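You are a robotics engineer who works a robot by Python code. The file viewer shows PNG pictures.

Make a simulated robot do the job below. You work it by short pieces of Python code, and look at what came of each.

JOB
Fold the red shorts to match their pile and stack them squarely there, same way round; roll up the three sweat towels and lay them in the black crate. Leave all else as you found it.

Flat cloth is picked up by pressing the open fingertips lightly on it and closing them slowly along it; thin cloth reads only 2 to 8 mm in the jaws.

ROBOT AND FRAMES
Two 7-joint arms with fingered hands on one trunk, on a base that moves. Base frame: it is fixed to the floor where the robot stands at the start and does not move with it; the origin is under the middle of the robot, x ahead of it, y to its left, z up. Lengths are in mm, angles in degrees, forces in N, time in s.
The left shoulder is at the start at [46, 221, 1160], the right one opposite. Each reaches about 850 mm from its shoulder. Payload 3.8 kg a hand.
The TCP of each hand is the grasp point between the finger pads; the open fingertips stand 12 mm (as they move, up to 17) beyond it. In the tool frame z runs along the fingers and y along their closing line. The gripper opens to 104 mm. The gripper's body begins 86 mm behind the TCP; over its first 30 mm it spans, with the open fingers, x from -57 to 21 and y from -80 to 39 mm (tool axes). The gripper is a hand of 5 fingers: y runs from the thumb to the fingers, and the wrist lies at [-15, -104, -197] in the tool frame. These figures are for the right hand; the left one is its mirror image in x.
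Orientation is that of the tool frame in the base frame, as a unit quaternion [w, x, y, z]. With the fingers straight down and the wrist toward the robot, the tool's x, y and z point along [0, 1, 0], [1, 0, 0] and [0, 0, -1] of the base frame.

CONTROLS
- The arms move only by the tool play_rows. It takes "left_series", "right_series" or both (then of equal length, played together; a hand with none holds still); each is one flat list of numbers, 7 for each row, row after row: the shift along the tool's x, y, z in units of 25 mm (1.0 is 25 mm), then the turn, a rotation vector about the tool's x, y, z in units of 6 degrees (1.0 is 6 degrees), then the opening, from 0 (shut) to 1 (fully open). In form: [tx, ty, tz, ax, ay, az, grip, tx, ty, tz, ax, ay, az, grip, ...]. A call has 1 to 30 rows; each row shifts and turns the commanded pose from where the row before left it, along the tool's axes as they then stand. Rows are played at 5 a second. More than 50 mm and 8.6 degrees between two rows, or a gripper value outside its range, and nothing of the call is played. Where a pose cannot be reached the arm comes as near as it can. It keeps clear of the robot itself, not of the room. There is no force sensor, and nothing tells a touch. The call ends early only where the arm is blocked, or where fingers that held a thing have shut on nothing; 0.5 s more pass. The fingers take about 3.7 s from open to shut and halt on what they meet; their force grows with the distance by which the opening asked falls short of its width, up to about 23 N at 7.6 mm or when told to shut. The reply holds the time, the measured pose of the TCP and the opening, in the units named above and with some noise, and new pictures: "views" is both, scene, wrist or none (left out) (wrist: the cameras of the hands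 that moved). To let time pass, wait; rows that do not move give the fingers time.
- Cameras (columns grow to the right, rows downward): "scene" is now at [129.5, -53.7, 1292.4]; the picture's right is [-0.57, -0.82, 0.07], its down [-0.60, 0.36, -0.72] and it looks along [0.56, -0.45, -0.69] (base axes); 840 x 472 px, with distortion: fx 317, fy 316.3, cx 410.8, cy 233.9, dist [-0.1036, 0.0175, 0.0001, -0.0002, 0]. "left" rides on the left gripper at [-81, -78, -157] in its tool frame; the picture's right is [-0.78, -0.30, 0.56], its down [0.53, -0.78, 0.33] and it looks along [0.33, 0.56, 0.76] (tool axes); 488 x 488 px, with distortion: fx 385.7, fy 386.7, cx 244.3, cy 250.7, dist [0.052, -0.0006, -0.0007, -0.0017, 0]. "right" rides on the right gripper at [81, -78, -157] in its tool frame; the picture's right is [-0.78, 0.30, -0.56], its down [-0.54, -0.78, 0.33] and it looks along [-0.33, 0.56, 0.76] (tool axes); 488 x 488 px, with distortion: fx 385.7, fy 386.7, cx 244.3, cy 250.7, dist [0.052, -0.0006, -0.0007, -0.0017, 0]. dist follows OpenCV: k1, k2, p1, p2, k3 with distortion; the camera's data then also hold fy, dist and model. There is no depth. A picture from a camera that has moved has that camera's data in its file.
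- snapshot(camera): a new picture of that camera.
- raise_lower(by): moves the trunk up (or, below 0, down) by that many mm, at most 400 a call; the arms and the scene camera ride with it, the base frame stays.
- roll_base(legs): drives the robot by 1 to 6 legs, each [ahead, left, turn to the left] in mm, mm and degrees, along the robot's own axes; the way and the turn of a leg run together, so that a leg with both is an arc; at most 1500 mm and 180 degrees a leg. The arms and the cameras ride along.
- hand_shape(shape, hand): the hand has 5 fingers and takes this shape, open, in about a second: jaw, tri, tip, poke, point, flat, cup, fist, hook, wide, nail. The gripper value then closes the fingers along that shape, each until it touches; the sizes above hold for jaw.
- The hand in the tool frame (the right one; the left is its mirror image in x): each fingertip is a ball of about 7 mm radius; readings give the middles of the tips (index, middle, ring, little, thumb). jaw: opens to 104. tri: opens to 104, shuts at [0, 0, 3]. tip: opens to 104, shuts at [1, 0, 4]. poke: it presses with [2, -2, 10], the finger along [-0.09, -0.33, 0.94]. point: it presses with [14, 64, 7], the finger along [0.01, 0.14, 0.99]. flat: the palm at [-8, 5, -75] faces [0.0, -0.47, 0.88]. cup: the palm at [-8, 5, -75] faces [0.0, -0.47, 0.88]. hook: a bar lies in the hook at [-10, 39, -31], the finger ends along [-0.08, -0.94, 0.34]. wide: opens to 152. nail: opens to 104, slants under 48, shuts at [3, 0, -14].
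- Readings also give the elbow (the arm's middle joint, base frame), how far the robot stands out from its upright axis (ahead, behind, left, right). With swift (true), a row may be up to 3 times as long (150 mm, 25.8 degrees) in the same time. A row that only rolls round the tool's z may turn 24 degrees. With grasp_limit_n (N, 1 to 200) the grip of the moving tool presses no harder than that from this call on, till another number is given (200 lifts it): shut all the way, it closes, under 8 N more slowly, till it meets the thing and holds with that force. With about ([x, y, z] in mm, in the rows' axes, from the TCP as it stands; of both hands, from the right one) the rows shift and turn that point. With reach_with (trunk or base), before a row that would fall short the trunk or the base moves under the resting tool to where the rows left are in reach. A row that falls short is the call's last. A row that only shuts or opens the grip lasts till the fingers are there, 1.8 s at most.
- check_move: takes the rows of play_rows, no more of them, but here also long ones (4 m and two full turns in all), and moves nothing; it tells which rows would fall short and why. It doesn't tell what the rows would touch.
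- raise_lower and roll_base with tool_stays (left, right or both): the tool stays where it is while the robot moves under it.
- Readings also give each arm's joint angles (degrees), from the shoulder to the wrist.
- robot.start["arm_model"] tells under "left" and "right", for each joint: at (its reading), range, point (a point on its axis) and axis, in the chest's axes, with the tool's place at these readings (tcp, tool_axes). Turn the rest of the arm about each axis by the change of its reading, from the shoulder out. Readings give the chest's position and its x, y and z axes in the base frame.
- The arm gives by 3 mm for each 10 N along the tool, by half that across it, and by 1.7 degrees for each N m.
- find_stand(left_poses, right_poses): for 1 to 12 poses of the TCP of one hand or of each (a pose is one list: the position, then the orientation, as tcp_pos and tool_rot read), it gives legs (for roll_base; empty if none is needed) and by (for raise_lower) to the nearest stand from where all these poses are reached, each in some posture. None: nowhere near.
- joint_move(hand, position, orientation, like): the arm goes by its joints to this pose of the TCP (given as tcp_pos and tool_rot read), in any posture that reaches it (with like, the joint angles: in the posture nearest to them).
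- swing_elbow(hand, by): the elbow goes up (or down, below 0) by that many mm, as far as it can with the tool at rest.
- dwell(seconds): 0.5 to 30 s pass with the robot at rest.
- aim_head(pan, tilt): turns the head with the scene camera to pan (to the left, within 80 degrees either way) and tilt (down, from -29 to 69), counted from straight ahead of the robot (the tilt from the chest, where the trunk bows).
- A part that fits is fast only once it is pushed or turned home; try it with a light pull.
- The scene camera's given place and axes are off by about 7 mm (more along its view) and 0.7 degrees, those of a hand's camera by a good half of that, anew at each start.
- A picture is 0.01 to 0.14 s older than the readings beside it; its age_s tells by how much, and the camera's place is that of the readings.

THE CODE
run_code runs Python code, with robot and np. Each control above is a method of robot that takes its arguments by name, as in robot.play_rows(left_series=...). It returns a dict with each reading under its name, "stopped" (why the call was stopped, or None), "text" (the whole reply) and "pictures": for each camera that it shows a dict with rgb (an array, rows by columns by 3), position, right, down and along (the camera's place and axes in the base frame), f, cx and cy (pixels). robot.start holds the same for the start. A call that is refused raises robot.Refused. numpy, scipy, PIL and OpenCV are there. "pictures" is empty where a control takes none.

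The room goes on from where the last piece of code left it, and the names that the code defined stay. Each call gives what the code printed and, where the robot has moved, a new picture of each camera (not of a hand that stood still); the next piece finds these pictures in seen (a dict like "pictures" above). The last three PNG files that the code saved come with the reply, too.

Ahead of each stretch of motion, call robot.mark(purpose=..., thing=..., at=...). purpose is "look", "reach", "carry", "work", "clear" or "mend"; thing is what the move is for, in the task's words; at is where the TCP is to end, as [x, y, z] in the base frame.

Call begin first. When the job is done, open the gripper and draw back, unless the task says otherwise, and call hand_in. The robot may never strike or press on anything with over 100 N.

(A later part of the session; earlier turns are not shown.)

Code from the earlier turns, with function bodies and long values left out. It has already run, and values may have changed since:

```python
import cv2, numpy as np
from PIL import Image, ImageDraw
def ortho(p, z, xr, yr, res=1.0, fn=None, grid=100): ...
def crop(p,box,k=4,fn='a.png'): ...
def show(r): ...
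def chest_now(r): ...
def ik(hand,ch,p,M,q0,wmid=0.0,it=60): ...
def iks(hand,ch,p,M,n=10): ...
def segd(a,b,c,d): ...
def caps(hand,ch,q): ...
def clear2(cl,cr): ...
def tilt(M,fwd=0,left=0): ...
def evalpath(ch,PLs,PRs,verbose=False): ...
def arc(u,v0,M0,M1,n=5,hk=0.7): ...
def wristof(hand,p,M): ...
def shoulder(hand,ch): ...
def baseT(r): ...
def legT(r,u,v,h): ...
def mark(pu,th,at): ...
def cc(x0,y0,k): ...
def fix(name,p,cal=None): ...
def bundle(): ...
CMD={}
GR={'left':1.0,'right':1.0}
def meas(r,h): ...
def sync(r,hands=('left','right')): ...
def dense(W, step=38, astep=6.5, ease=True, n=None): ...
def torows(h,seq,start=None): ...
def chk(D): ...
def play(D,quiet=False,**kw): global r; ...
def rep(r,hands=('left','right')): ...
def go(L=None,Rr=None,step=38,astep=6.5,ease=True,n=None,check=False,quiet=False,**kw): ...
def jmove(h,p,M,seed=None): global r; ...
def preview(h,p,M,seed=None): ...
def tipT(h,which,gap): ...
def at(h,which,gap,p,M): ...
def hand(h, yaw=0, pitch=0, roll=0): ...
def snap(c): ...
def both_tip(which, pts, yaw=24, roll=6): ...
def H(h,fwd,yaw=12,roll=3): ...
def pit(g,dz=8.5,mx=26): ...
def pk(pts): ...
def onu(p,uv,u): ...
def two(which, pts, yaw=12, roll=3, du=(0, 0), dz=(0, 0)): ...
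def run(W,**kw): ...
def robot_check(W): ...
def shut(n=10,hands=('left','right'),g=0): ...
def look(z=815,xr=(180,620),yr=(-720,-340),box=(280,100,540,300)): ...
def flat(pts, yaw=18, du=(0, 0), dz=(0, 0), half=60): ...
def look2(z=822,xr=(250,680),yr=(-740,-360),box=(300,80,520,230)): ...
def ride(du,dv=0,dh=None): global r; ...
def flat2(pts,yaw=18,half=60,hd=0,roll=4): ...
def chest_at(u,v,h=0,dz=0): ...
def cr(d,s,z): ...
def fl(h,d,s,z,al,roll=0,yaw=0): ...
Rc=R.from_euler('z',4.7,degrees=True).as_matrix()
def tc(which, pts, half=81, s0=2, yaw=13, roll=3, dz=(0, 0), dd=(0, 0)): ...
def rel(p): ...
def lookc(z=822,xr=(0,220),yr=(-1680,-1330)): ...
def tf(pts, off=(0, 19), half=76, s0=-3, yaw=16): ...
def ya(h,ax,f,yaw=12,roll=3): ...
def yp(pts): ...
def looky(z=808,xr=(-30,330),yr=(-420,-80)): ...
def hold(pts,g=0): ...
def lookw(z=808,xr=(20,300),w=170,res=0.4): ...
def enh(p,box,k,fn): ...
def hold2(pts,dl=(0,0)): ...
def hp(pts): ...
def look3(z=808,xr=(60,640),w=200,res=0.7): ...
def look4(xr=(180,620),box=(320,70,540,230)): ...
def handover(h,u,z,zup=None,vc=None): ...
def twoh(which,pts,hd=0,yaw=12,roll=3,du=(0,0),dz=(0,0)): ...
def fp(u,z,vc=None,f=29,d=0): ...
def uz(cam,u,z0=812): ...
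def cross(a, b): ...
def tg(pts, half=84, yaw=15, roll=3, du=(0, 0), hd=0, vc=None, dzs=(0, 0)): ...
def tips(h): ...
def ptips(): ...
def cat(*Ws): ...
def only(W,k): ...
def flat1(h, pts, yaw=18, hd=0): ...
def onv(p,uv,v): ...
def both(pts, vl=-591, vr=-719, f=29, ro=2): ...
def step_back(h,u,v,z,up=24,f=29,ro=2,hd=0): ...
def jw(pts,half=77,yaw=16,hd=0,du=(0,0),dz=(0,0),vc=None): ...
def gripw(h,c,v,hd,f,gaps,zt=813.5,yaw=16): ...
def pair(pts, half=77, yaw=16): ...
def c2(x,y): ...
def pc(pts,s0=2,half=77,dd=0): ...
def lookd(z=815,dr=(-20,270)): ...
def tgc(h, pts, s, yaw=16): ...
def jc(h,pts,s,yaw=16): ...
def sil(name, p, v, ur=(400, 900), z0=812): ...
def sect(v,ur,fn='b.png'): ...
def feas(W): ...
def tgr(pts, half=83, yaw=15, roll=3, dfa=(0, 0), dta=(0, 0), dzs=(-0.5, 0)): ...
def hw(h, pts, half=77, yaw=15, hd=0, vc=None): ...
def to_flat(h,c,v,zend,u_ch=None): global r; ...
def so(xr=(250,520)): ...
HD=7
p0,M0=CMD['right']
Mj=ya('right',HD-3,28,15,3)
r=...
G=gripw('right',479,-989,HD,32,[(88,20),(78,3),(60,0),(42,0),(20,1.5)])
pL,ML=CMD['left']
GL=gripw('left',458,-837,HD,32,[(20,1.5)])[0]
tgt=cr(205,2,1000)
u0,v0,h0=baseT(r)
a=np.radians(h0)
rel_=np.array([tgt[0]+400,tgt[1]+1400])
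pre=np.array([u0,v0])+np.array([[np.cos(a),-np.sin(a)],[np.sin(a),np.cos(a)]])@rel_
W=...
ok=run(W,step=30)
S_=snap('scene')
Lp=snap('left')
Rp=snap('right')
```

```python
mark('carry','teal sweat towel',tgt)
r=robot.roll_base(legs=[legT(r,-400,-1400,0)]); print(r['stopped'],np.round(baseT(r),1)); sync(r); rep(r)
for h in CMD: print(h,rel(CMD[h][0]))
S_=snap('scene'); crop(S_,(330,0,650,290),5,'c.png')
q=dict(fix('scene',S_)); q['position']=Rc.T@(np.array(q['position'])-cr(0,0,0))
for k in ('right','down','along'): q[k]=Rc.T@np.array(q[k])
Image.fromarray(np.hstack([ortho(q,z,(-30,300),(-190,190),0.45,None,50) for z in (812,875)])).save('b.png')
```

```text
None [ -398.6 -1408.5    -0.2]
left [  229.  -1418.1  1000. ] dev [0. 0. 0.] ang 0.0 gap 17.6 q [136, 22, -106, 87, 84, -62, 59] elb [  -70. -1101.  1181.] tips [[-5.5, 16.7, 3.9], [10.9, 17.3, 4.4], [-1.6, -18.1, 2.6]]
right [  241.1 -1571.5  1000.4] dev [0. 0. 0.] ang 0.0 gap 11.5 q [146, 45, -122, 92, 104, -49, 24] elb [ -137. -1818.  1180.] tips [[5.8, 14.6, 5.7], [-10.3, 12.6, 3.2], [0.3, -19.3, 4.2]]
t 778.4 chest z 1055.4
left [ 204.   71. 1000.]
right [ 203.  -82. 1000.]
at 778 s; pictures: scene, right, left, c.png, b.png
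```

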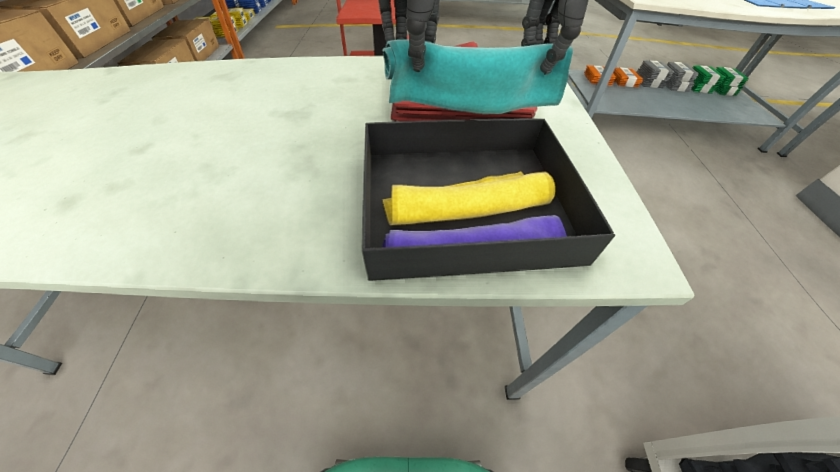

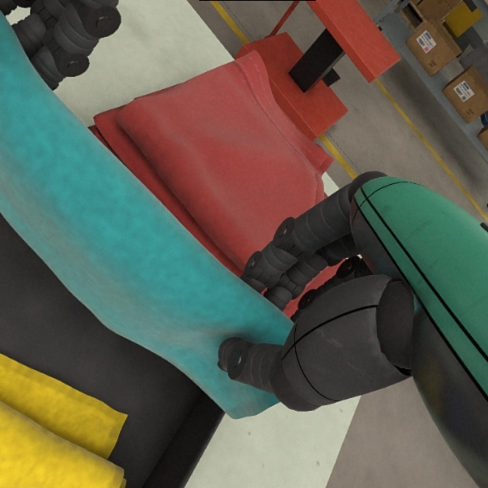

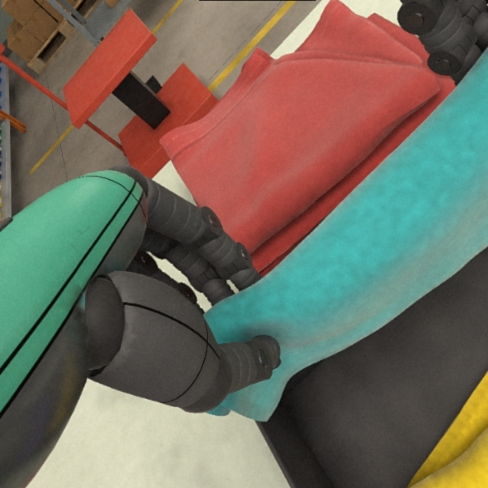

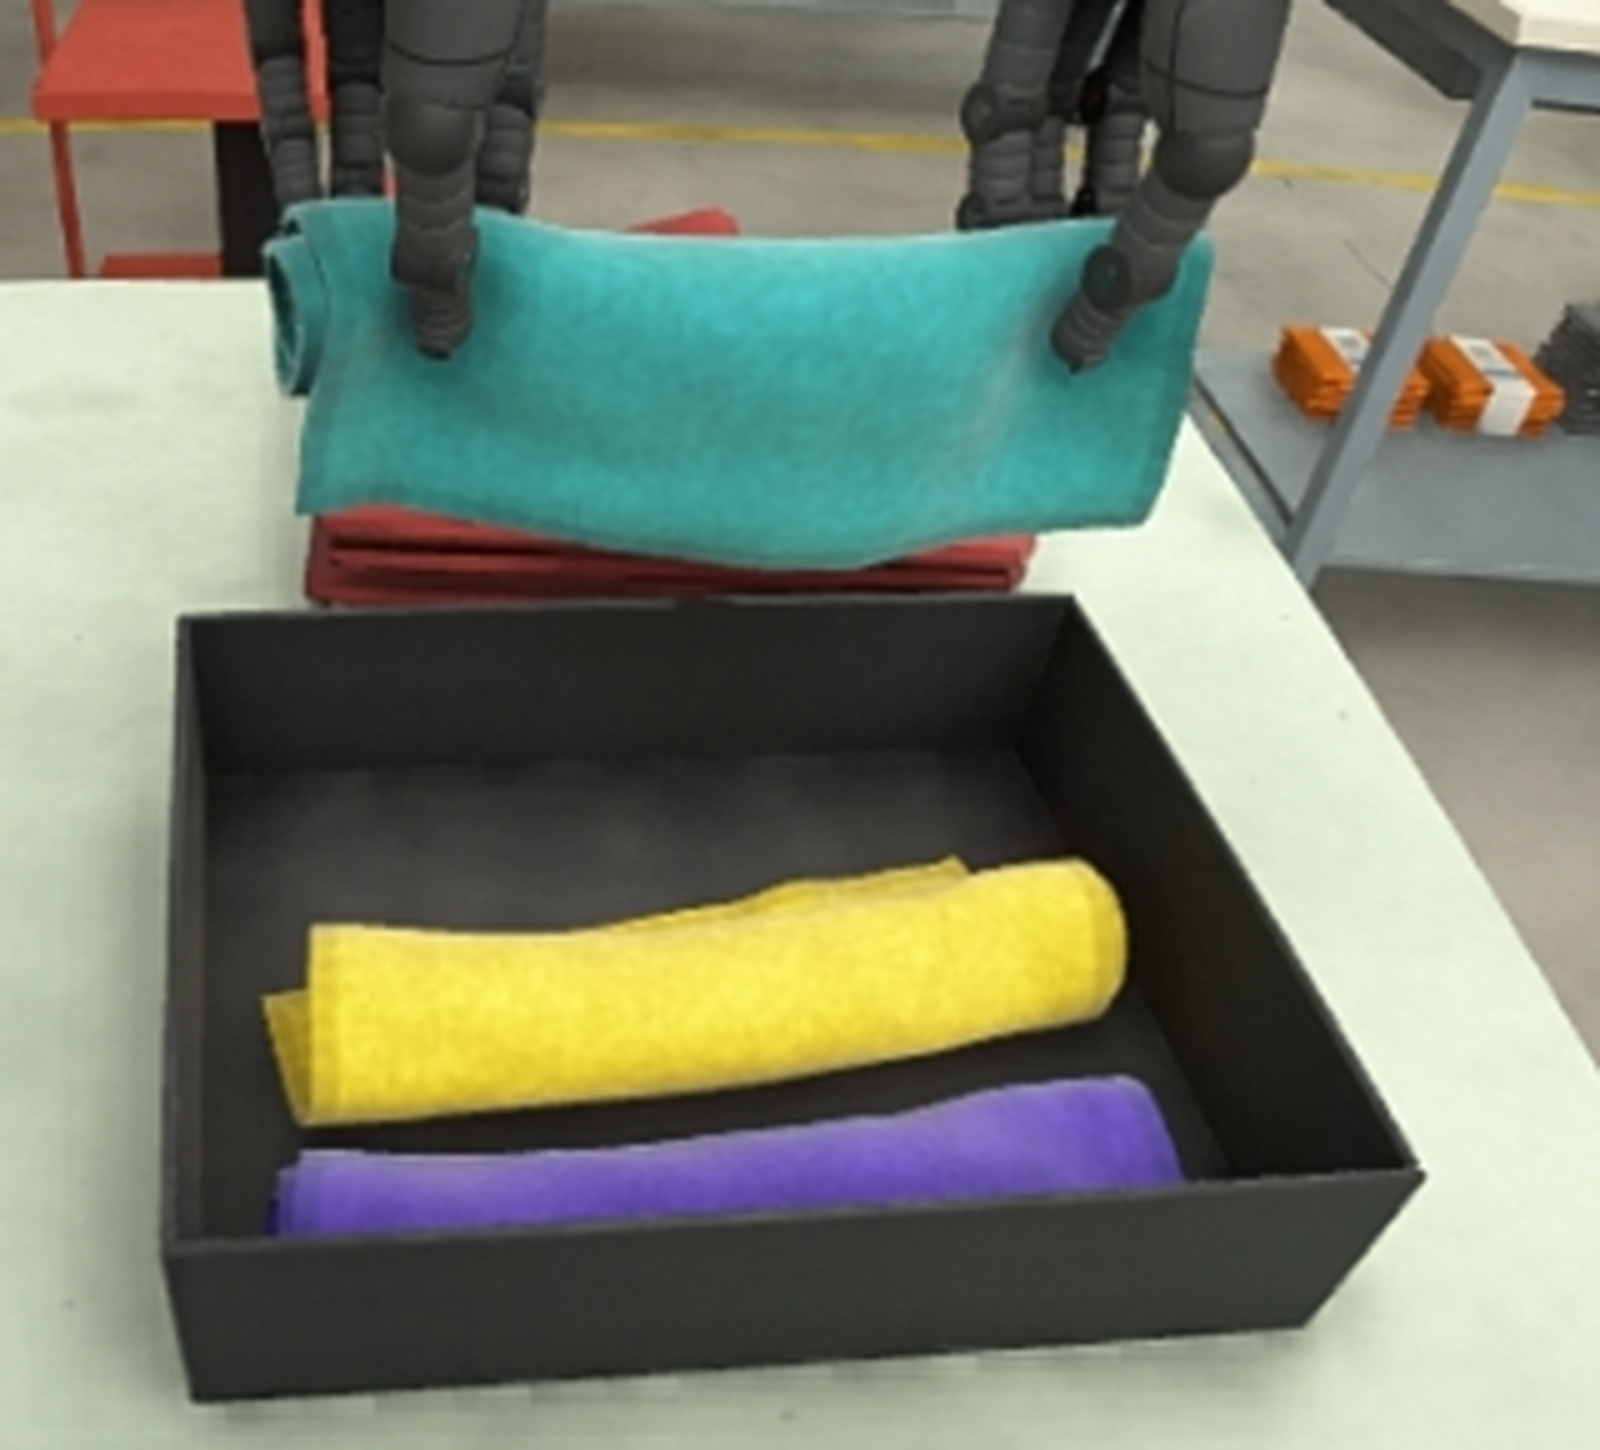

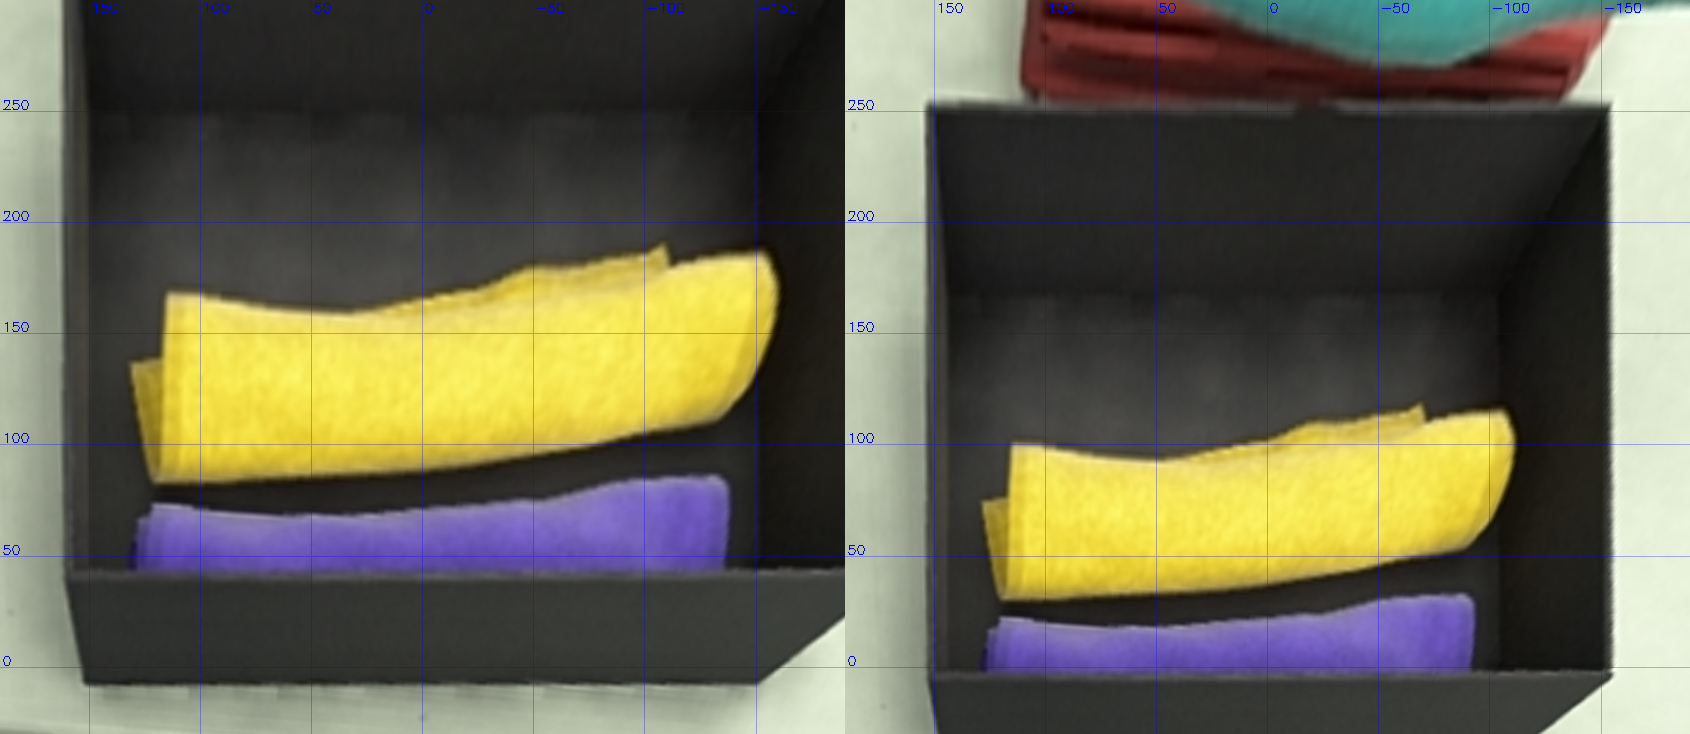

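```python
mark('carry','teal sweat towel',cr(193,0,833))
W=pc([(211,950,16,16,20),(218,905,26,26,20),(218,872,27,27,20)],s0=-1,half=76.7)
ok=run(W,step=26); ptips()
lookd(815,(60,280))
```

```text
left [  243.7 -1412.5   872.1] dev [0.6 0.2 0.1] ang 0.2 gap 17.6 q [126, 24, -119, 104, 33, -57, 97] elb [  -50. -1093.  1131.] tips [[-5.5, 16.7, 3.9], [10.9, 17.3, 4.4], [0.0, -17.0, 3.8]]
right [  255.6 -1564.9   872.1] dev [0.  0.6 0.1] ang 0.2 gap 11.5 q [124, 56, -119, 110, 32, -32, 71] elb [ -138. -1857.  1090.] tips [[5.5, 14.7, 4.9], [-10.3, 12.6, 3.2], [0.9, -17.6, 4.4]]
t 780.3 chest z 1054.6
left thumb [  230.5 -1409.1   861.3] index [  259.  -1421.3   875.5] mid [  262.8 -1405.3   876.6]
right thumb [  242.6 -1569.8   860.4] index [  268.1 -1554.3   873.7] mid [  271.1 -1569.9   875.5]
at 780 s; pictures: scene, right, left, c.png, a.png, b.png
```

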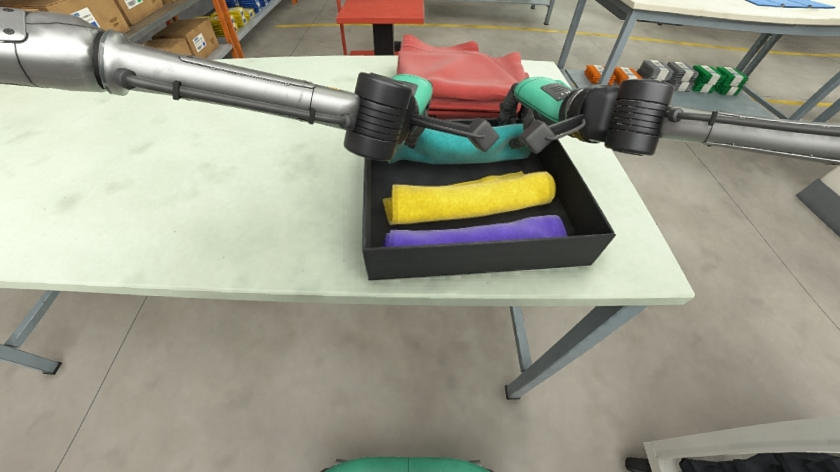

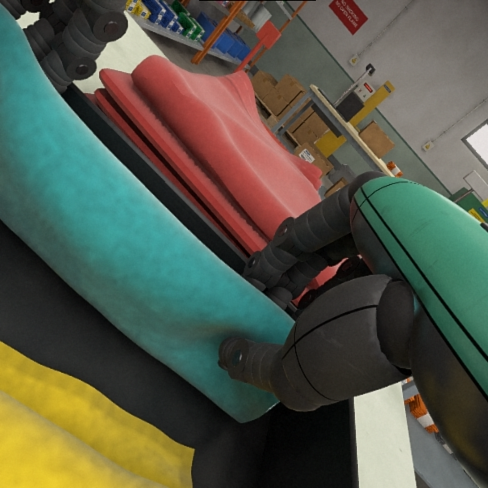

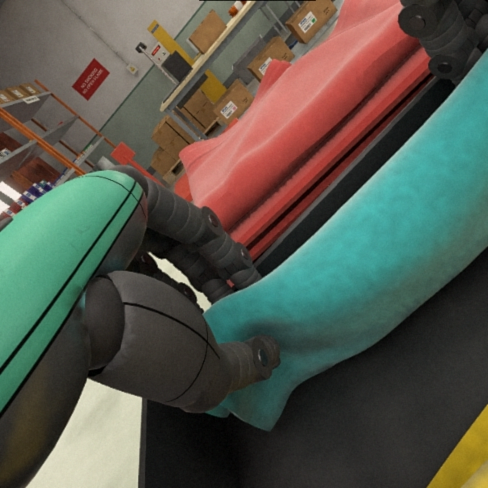

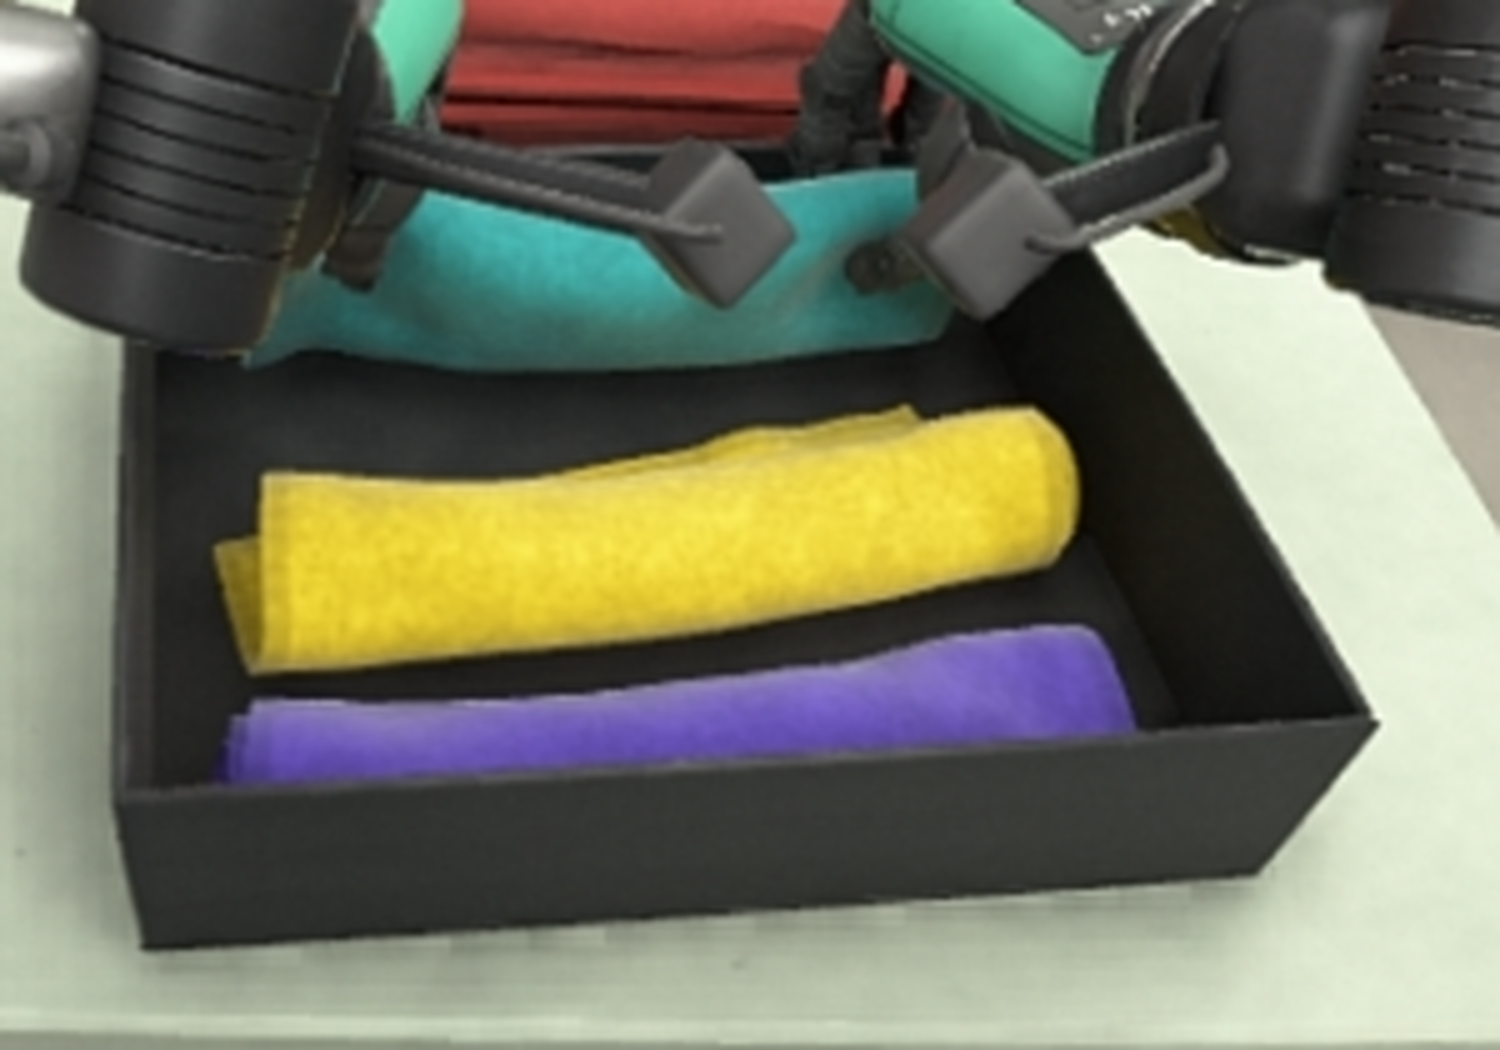

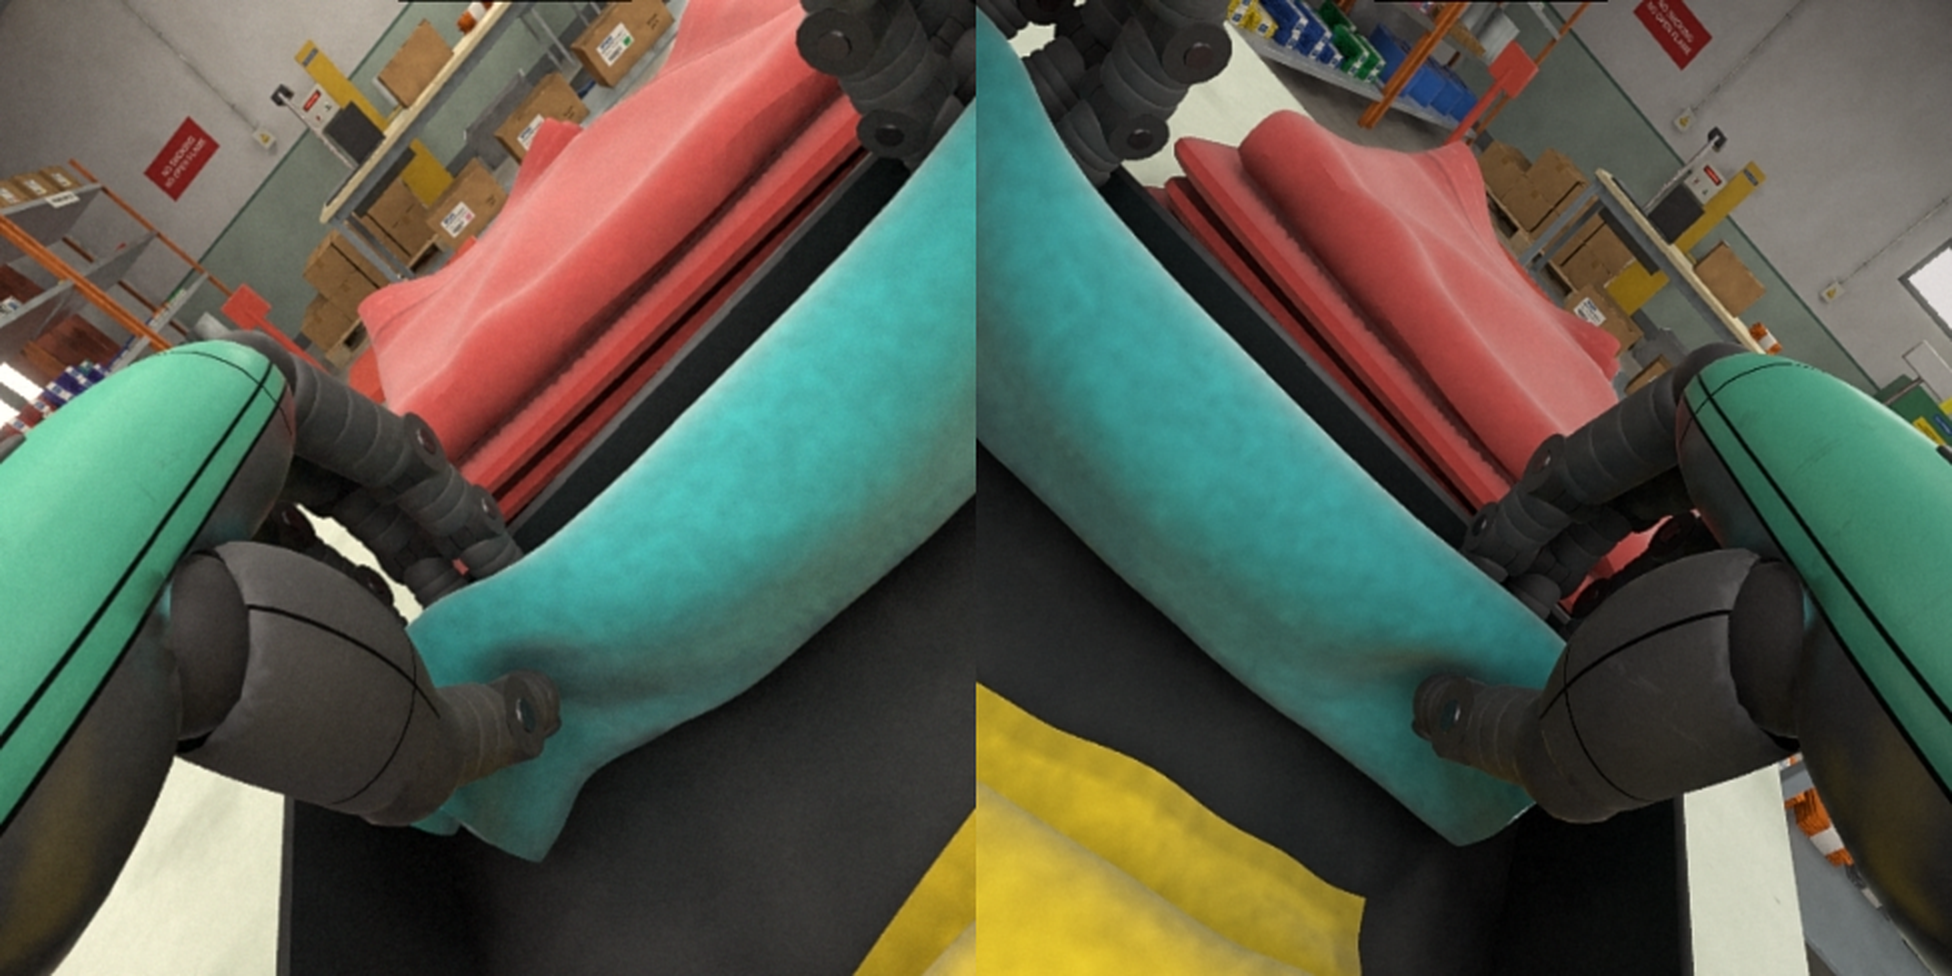

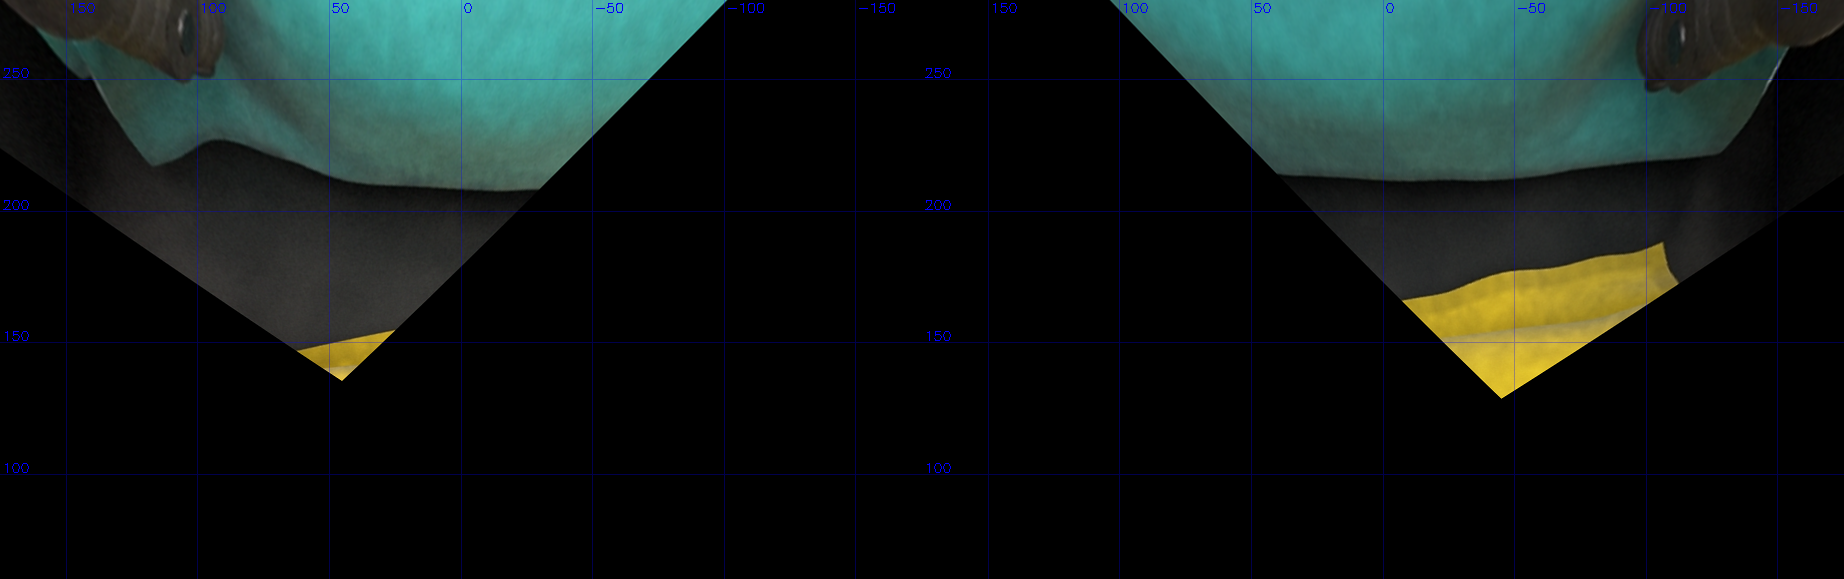

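```python
W=pc([(205,864,26,26,20),(194,852,20,20,20),(190,840,7,7,20),(191,834,-10,-10,20)],s0=-1,half=76.7)
ok=run(W,step=14); ptips()
lookd(815,(100,280))
```

```text
left [  215.5 -1414.7   835.7] dev [-0.7  0.2  1.7] ang 0.3 gap 17.3 q [122, 20, -112, 84, 88, -55, 57] elb [  -41. -1110.  1114.] tips [[-5.5, 16.7, 3.9], [10.2, 16.1, 2.8], [0.4, -18.4, 3.8]]
right [  227.8 -1567.2   835.8] dev [-1.   0.6  1.8] ang 0.4 gap 11.5 q [126, 42, -118, 87, 101, -49, 23] elb [  -92. -1806.  1112.] tips [[6.1, 13.7, 4.2], [-11.2, 11.4, 2.8], [0.5, -18.9, 4.2]]
t 782.6 chest z 1054.4
left thumb [  197.1 -1411.    834.9] index [  229.9 -1423.6   829.7] mid [  232.4 -1408.1   829.3]
right thumb [  209.4 -1573.4   834.8] index [  237.5 -1556.5   830. ] mid [  241.6 -1573.5   830.1]
at 783 s; pictures: scene, right, left, c.png, a.png, b.png
```

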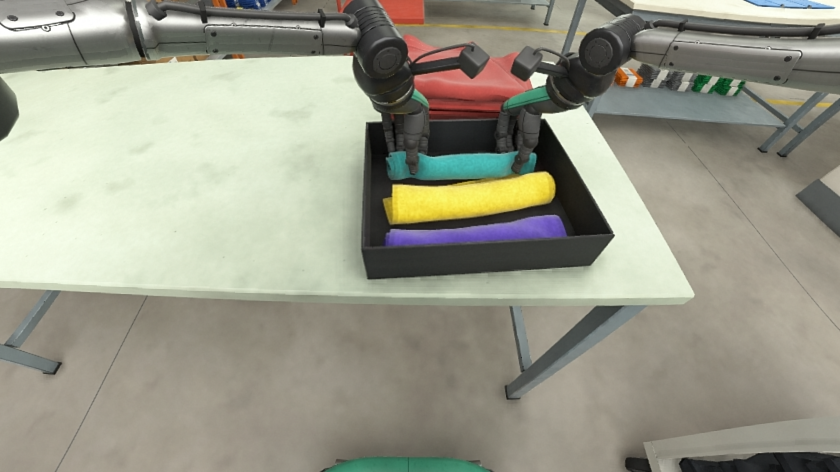

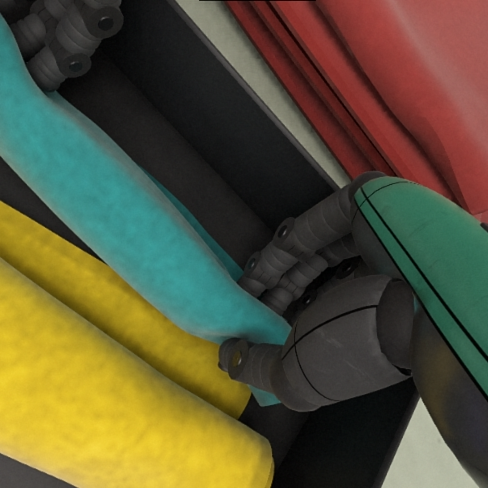

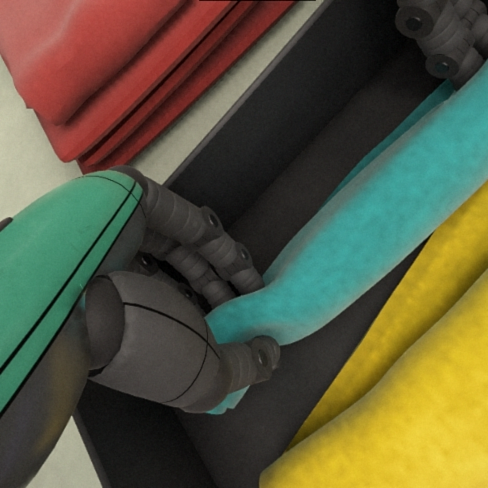

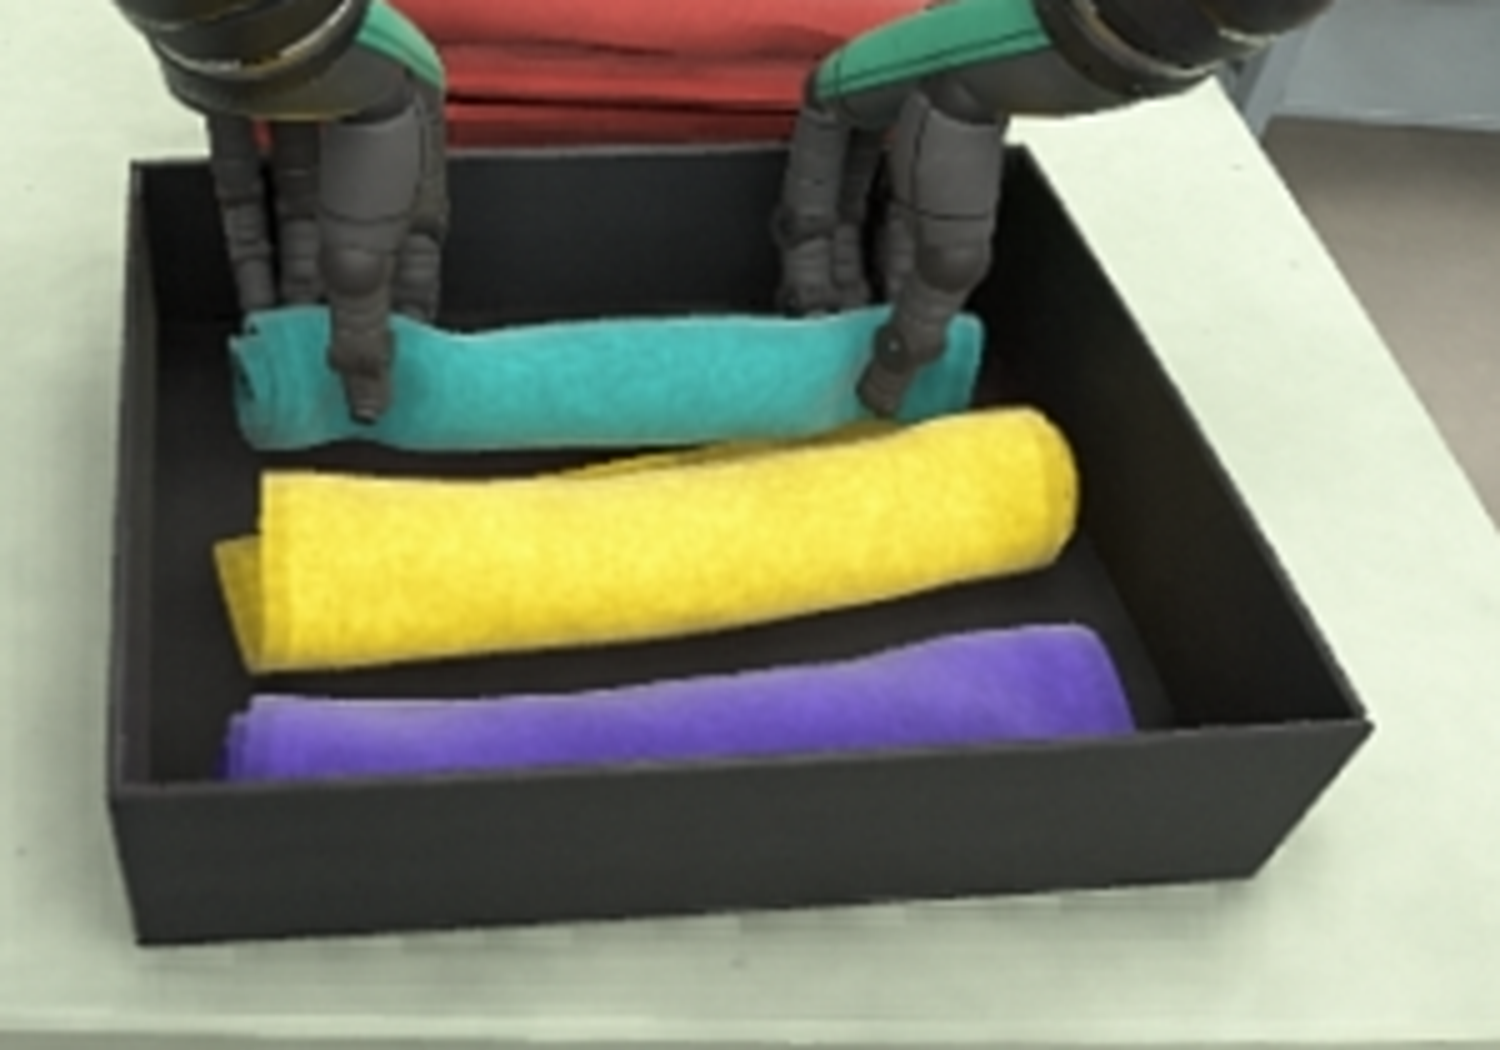

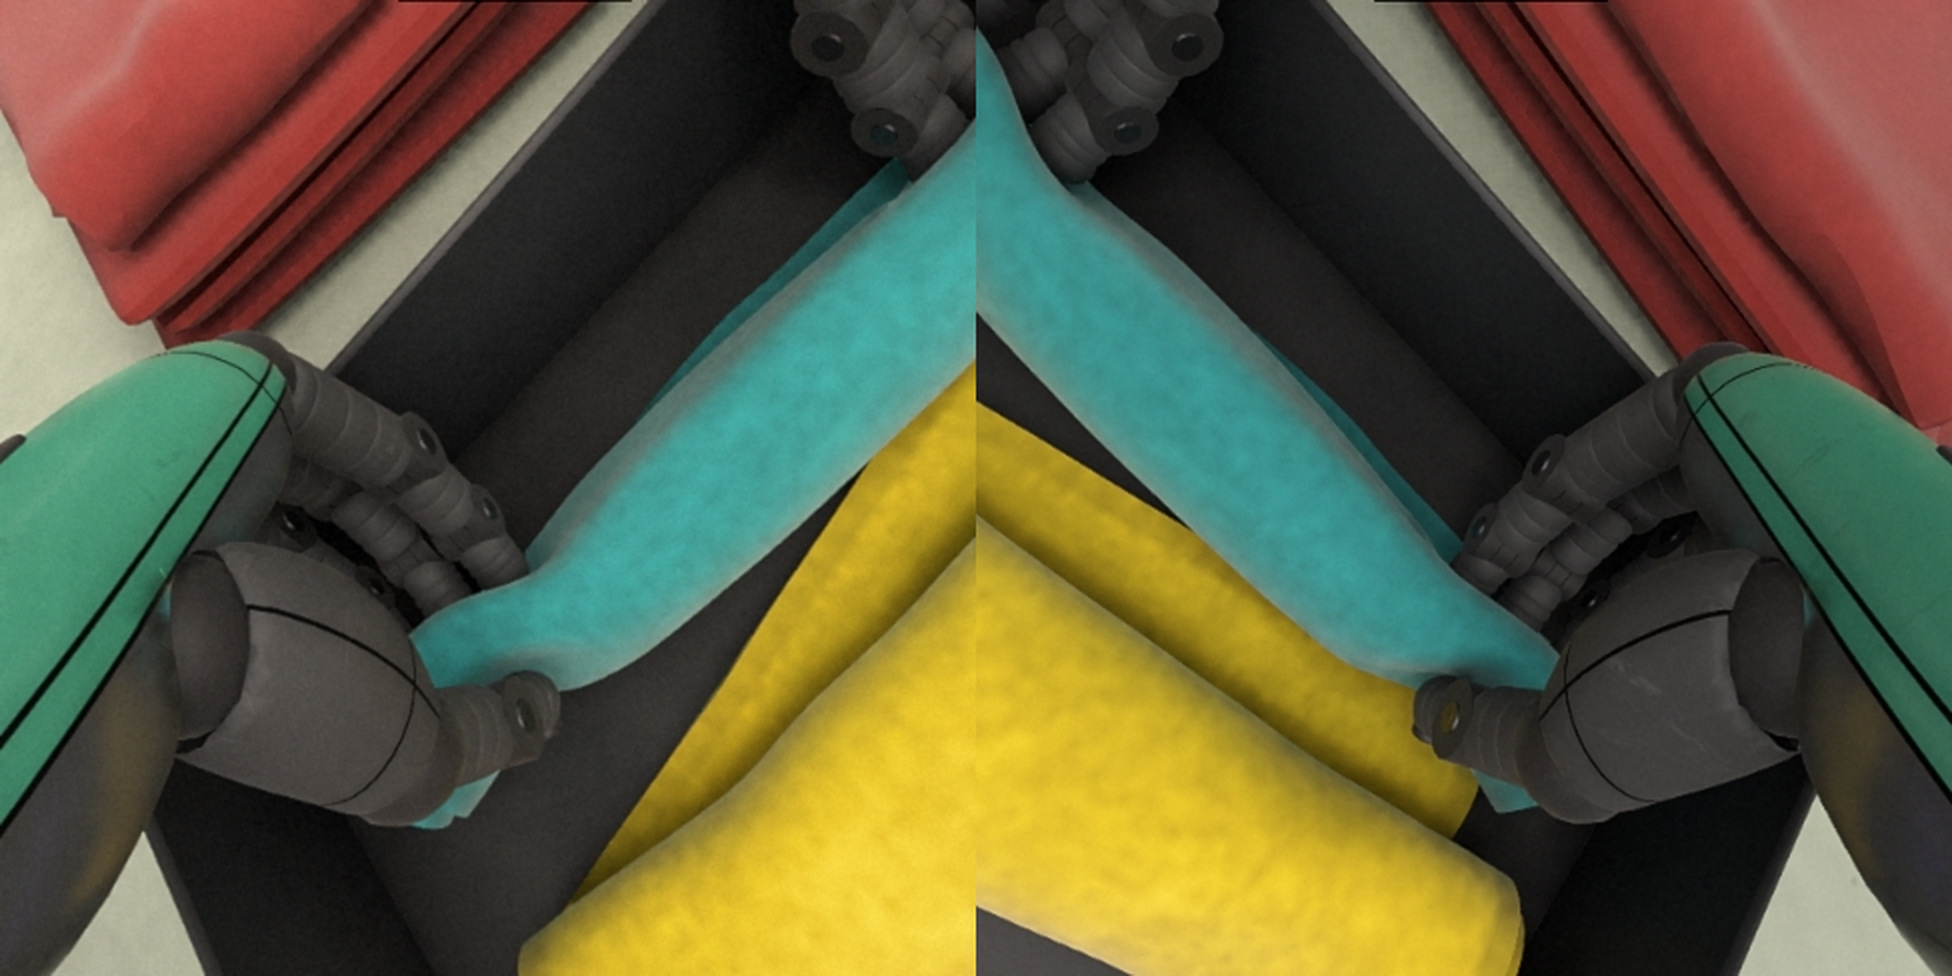

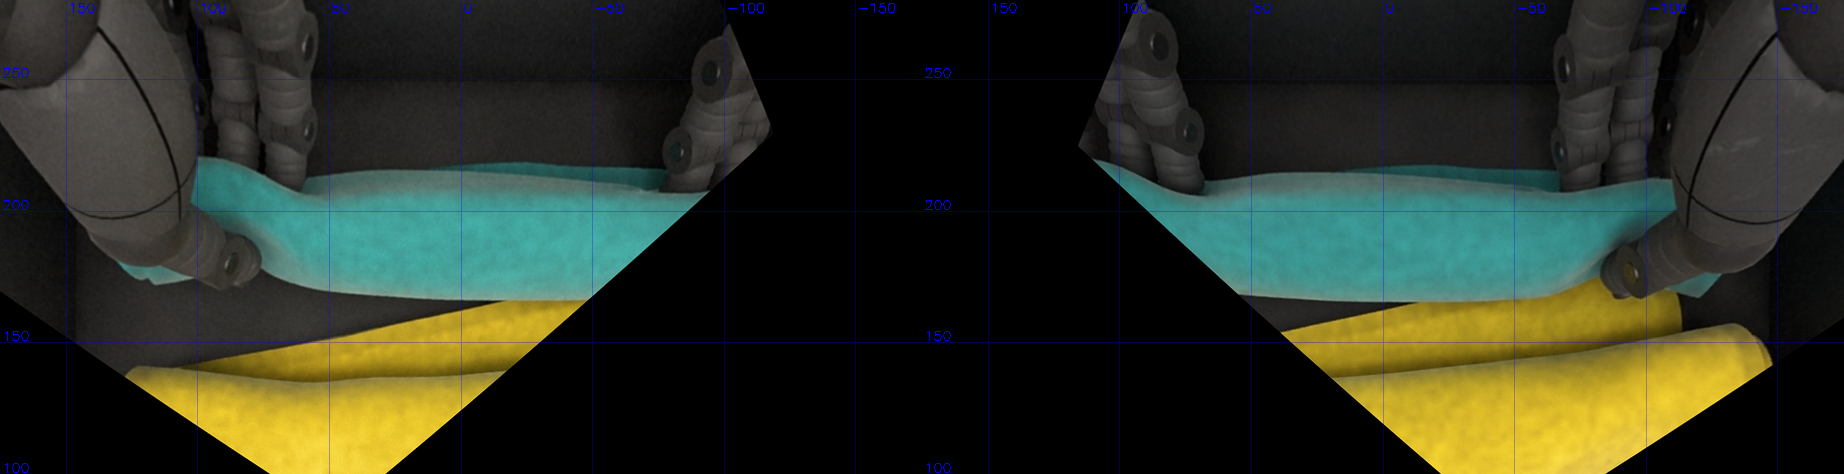

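```python
Lp=snap('left'); Rp=snap('right')
def ray(name,p,px):
    q=fix(name,p); K=np.array([[q['f'],0,q['cx']],[0,q.get('fy',q['f']),q['cy']],[0,0,1]])
    x=cv2.undistortPoints(np.array([[px]],float),K,np.array(q['dist'],float))[0,0]
    d=x[0]*np.array(q['right'])+x[1]*np.array(q['down'])+np.array(q['along']); return np.array(q['position']),d/np.linalg.norm(d)
def tri2(a,b):
    A=np.zeros((3,3));B=np.zeros(3)
    for o,d in (a,b): P=np.eye(3)-np.outer(d,d); A+=P; B+=P@o
    return np.linalg.solve(A,B)
for nm,pl,pr,h in (('R index PIP',(827/2,46/2),((1542-976)/2,465/2),'right'),('R index DIP',(882/2,132/2),((1480-976)/2,527/2),'right'),('L index PIP',(425/2,440/2),((1187-976)/2,46/2),'left'),('L index DIP',(487/2,507/2),((1127-976)/2,131/2),'left')):
    X=tri2(ray('left',Lp,pl),ray('right',Rp,pr)); p,M=meas(r,h); print(nm,rel(X),'tool',(M.T@(X-p)).round())
for h in CMD: print(h,[rel(t) for t in tips(h)])
```

```text
R index PIP [212. -57. 875.] tool [ 17.  20. -42.]
R index DIP [202. -59. 855.] tool [ 16.  13. -21.]
L index PIP [216.  48. 879.] tool [-25.  25. -46.]
L index DIP [206.  51. 858.] tool [-22.  18. -24.]
left [array([204.,  66., 830.]), array([208.,  81., 829.]), array([207., 101., 831.]), array([216., 115., 841.]), array([172.,  81., 835.])]
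right [array([201., -67., 830.]), array([203., -84., 830.]), array([ 205., -102.,  832.]), array([ 212., -117.,  842.]), array([171., -82., 835.])]
at 783 s; pictures: none, as the robot has not moved
```

```python
mark('clear','teal sweat towel',cr(198,0,840))
pts=[(174,834.5,215,829.5),(174.5,835,225,836)]
W=dict(L=tgc('left',pts,80),Rr=tgc('right',pts,-82))
for w in W['L']: print(rel(w[0]),w[2])
ok=run(W,step=10); 
for h in CMD: print(h,[rel(t) for t in tips(h)])
lookd(815,(100,280))
```

```text
[195.  74. 835.] 28.968270795195707
[200.  73. 839.] 38.545420495918904
left [  225.1 -1417.    838.6] dev [-0. -0.  0.] ang 0.1 gap 36.7 q [124, 21, -116, 91, 72, -50, 71] elb [  -46. -1105.  1126.] tips [[-5.8, 26.8, 3.7], [10.9, 26.7, 4.7], [0.2, -26.3, 2.1]]
right [  236.5 -1563.9   838.3] dev [-0.7  0.4 -0.3] ang 0.1 gap 40.3 q [129, 46, -123, 96, 86, -38, 35] elb [ -107. -1820.  1120.] tips [[5.9, 27.4, 3.7], [-11.2, 27.0, 4.1], [0.2, -26.7, 3.3]]
t 784.1 chest z 1056.3
left [array([224.,  60., 836.]), array([228.,  76., 834.]), array([235.,  92., 838.]), array([239., 107., 849.]), array([175.,  80., 836.])]
right [array([224., -61., 835.]), array([228., -78., 834.]), array([232., -94., 837.]), array([ 239., -109.,  848.]), array([173., -81., 835.])]
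at 784 s; pictures: scene, right, left, c.png, a.png, b.png
```

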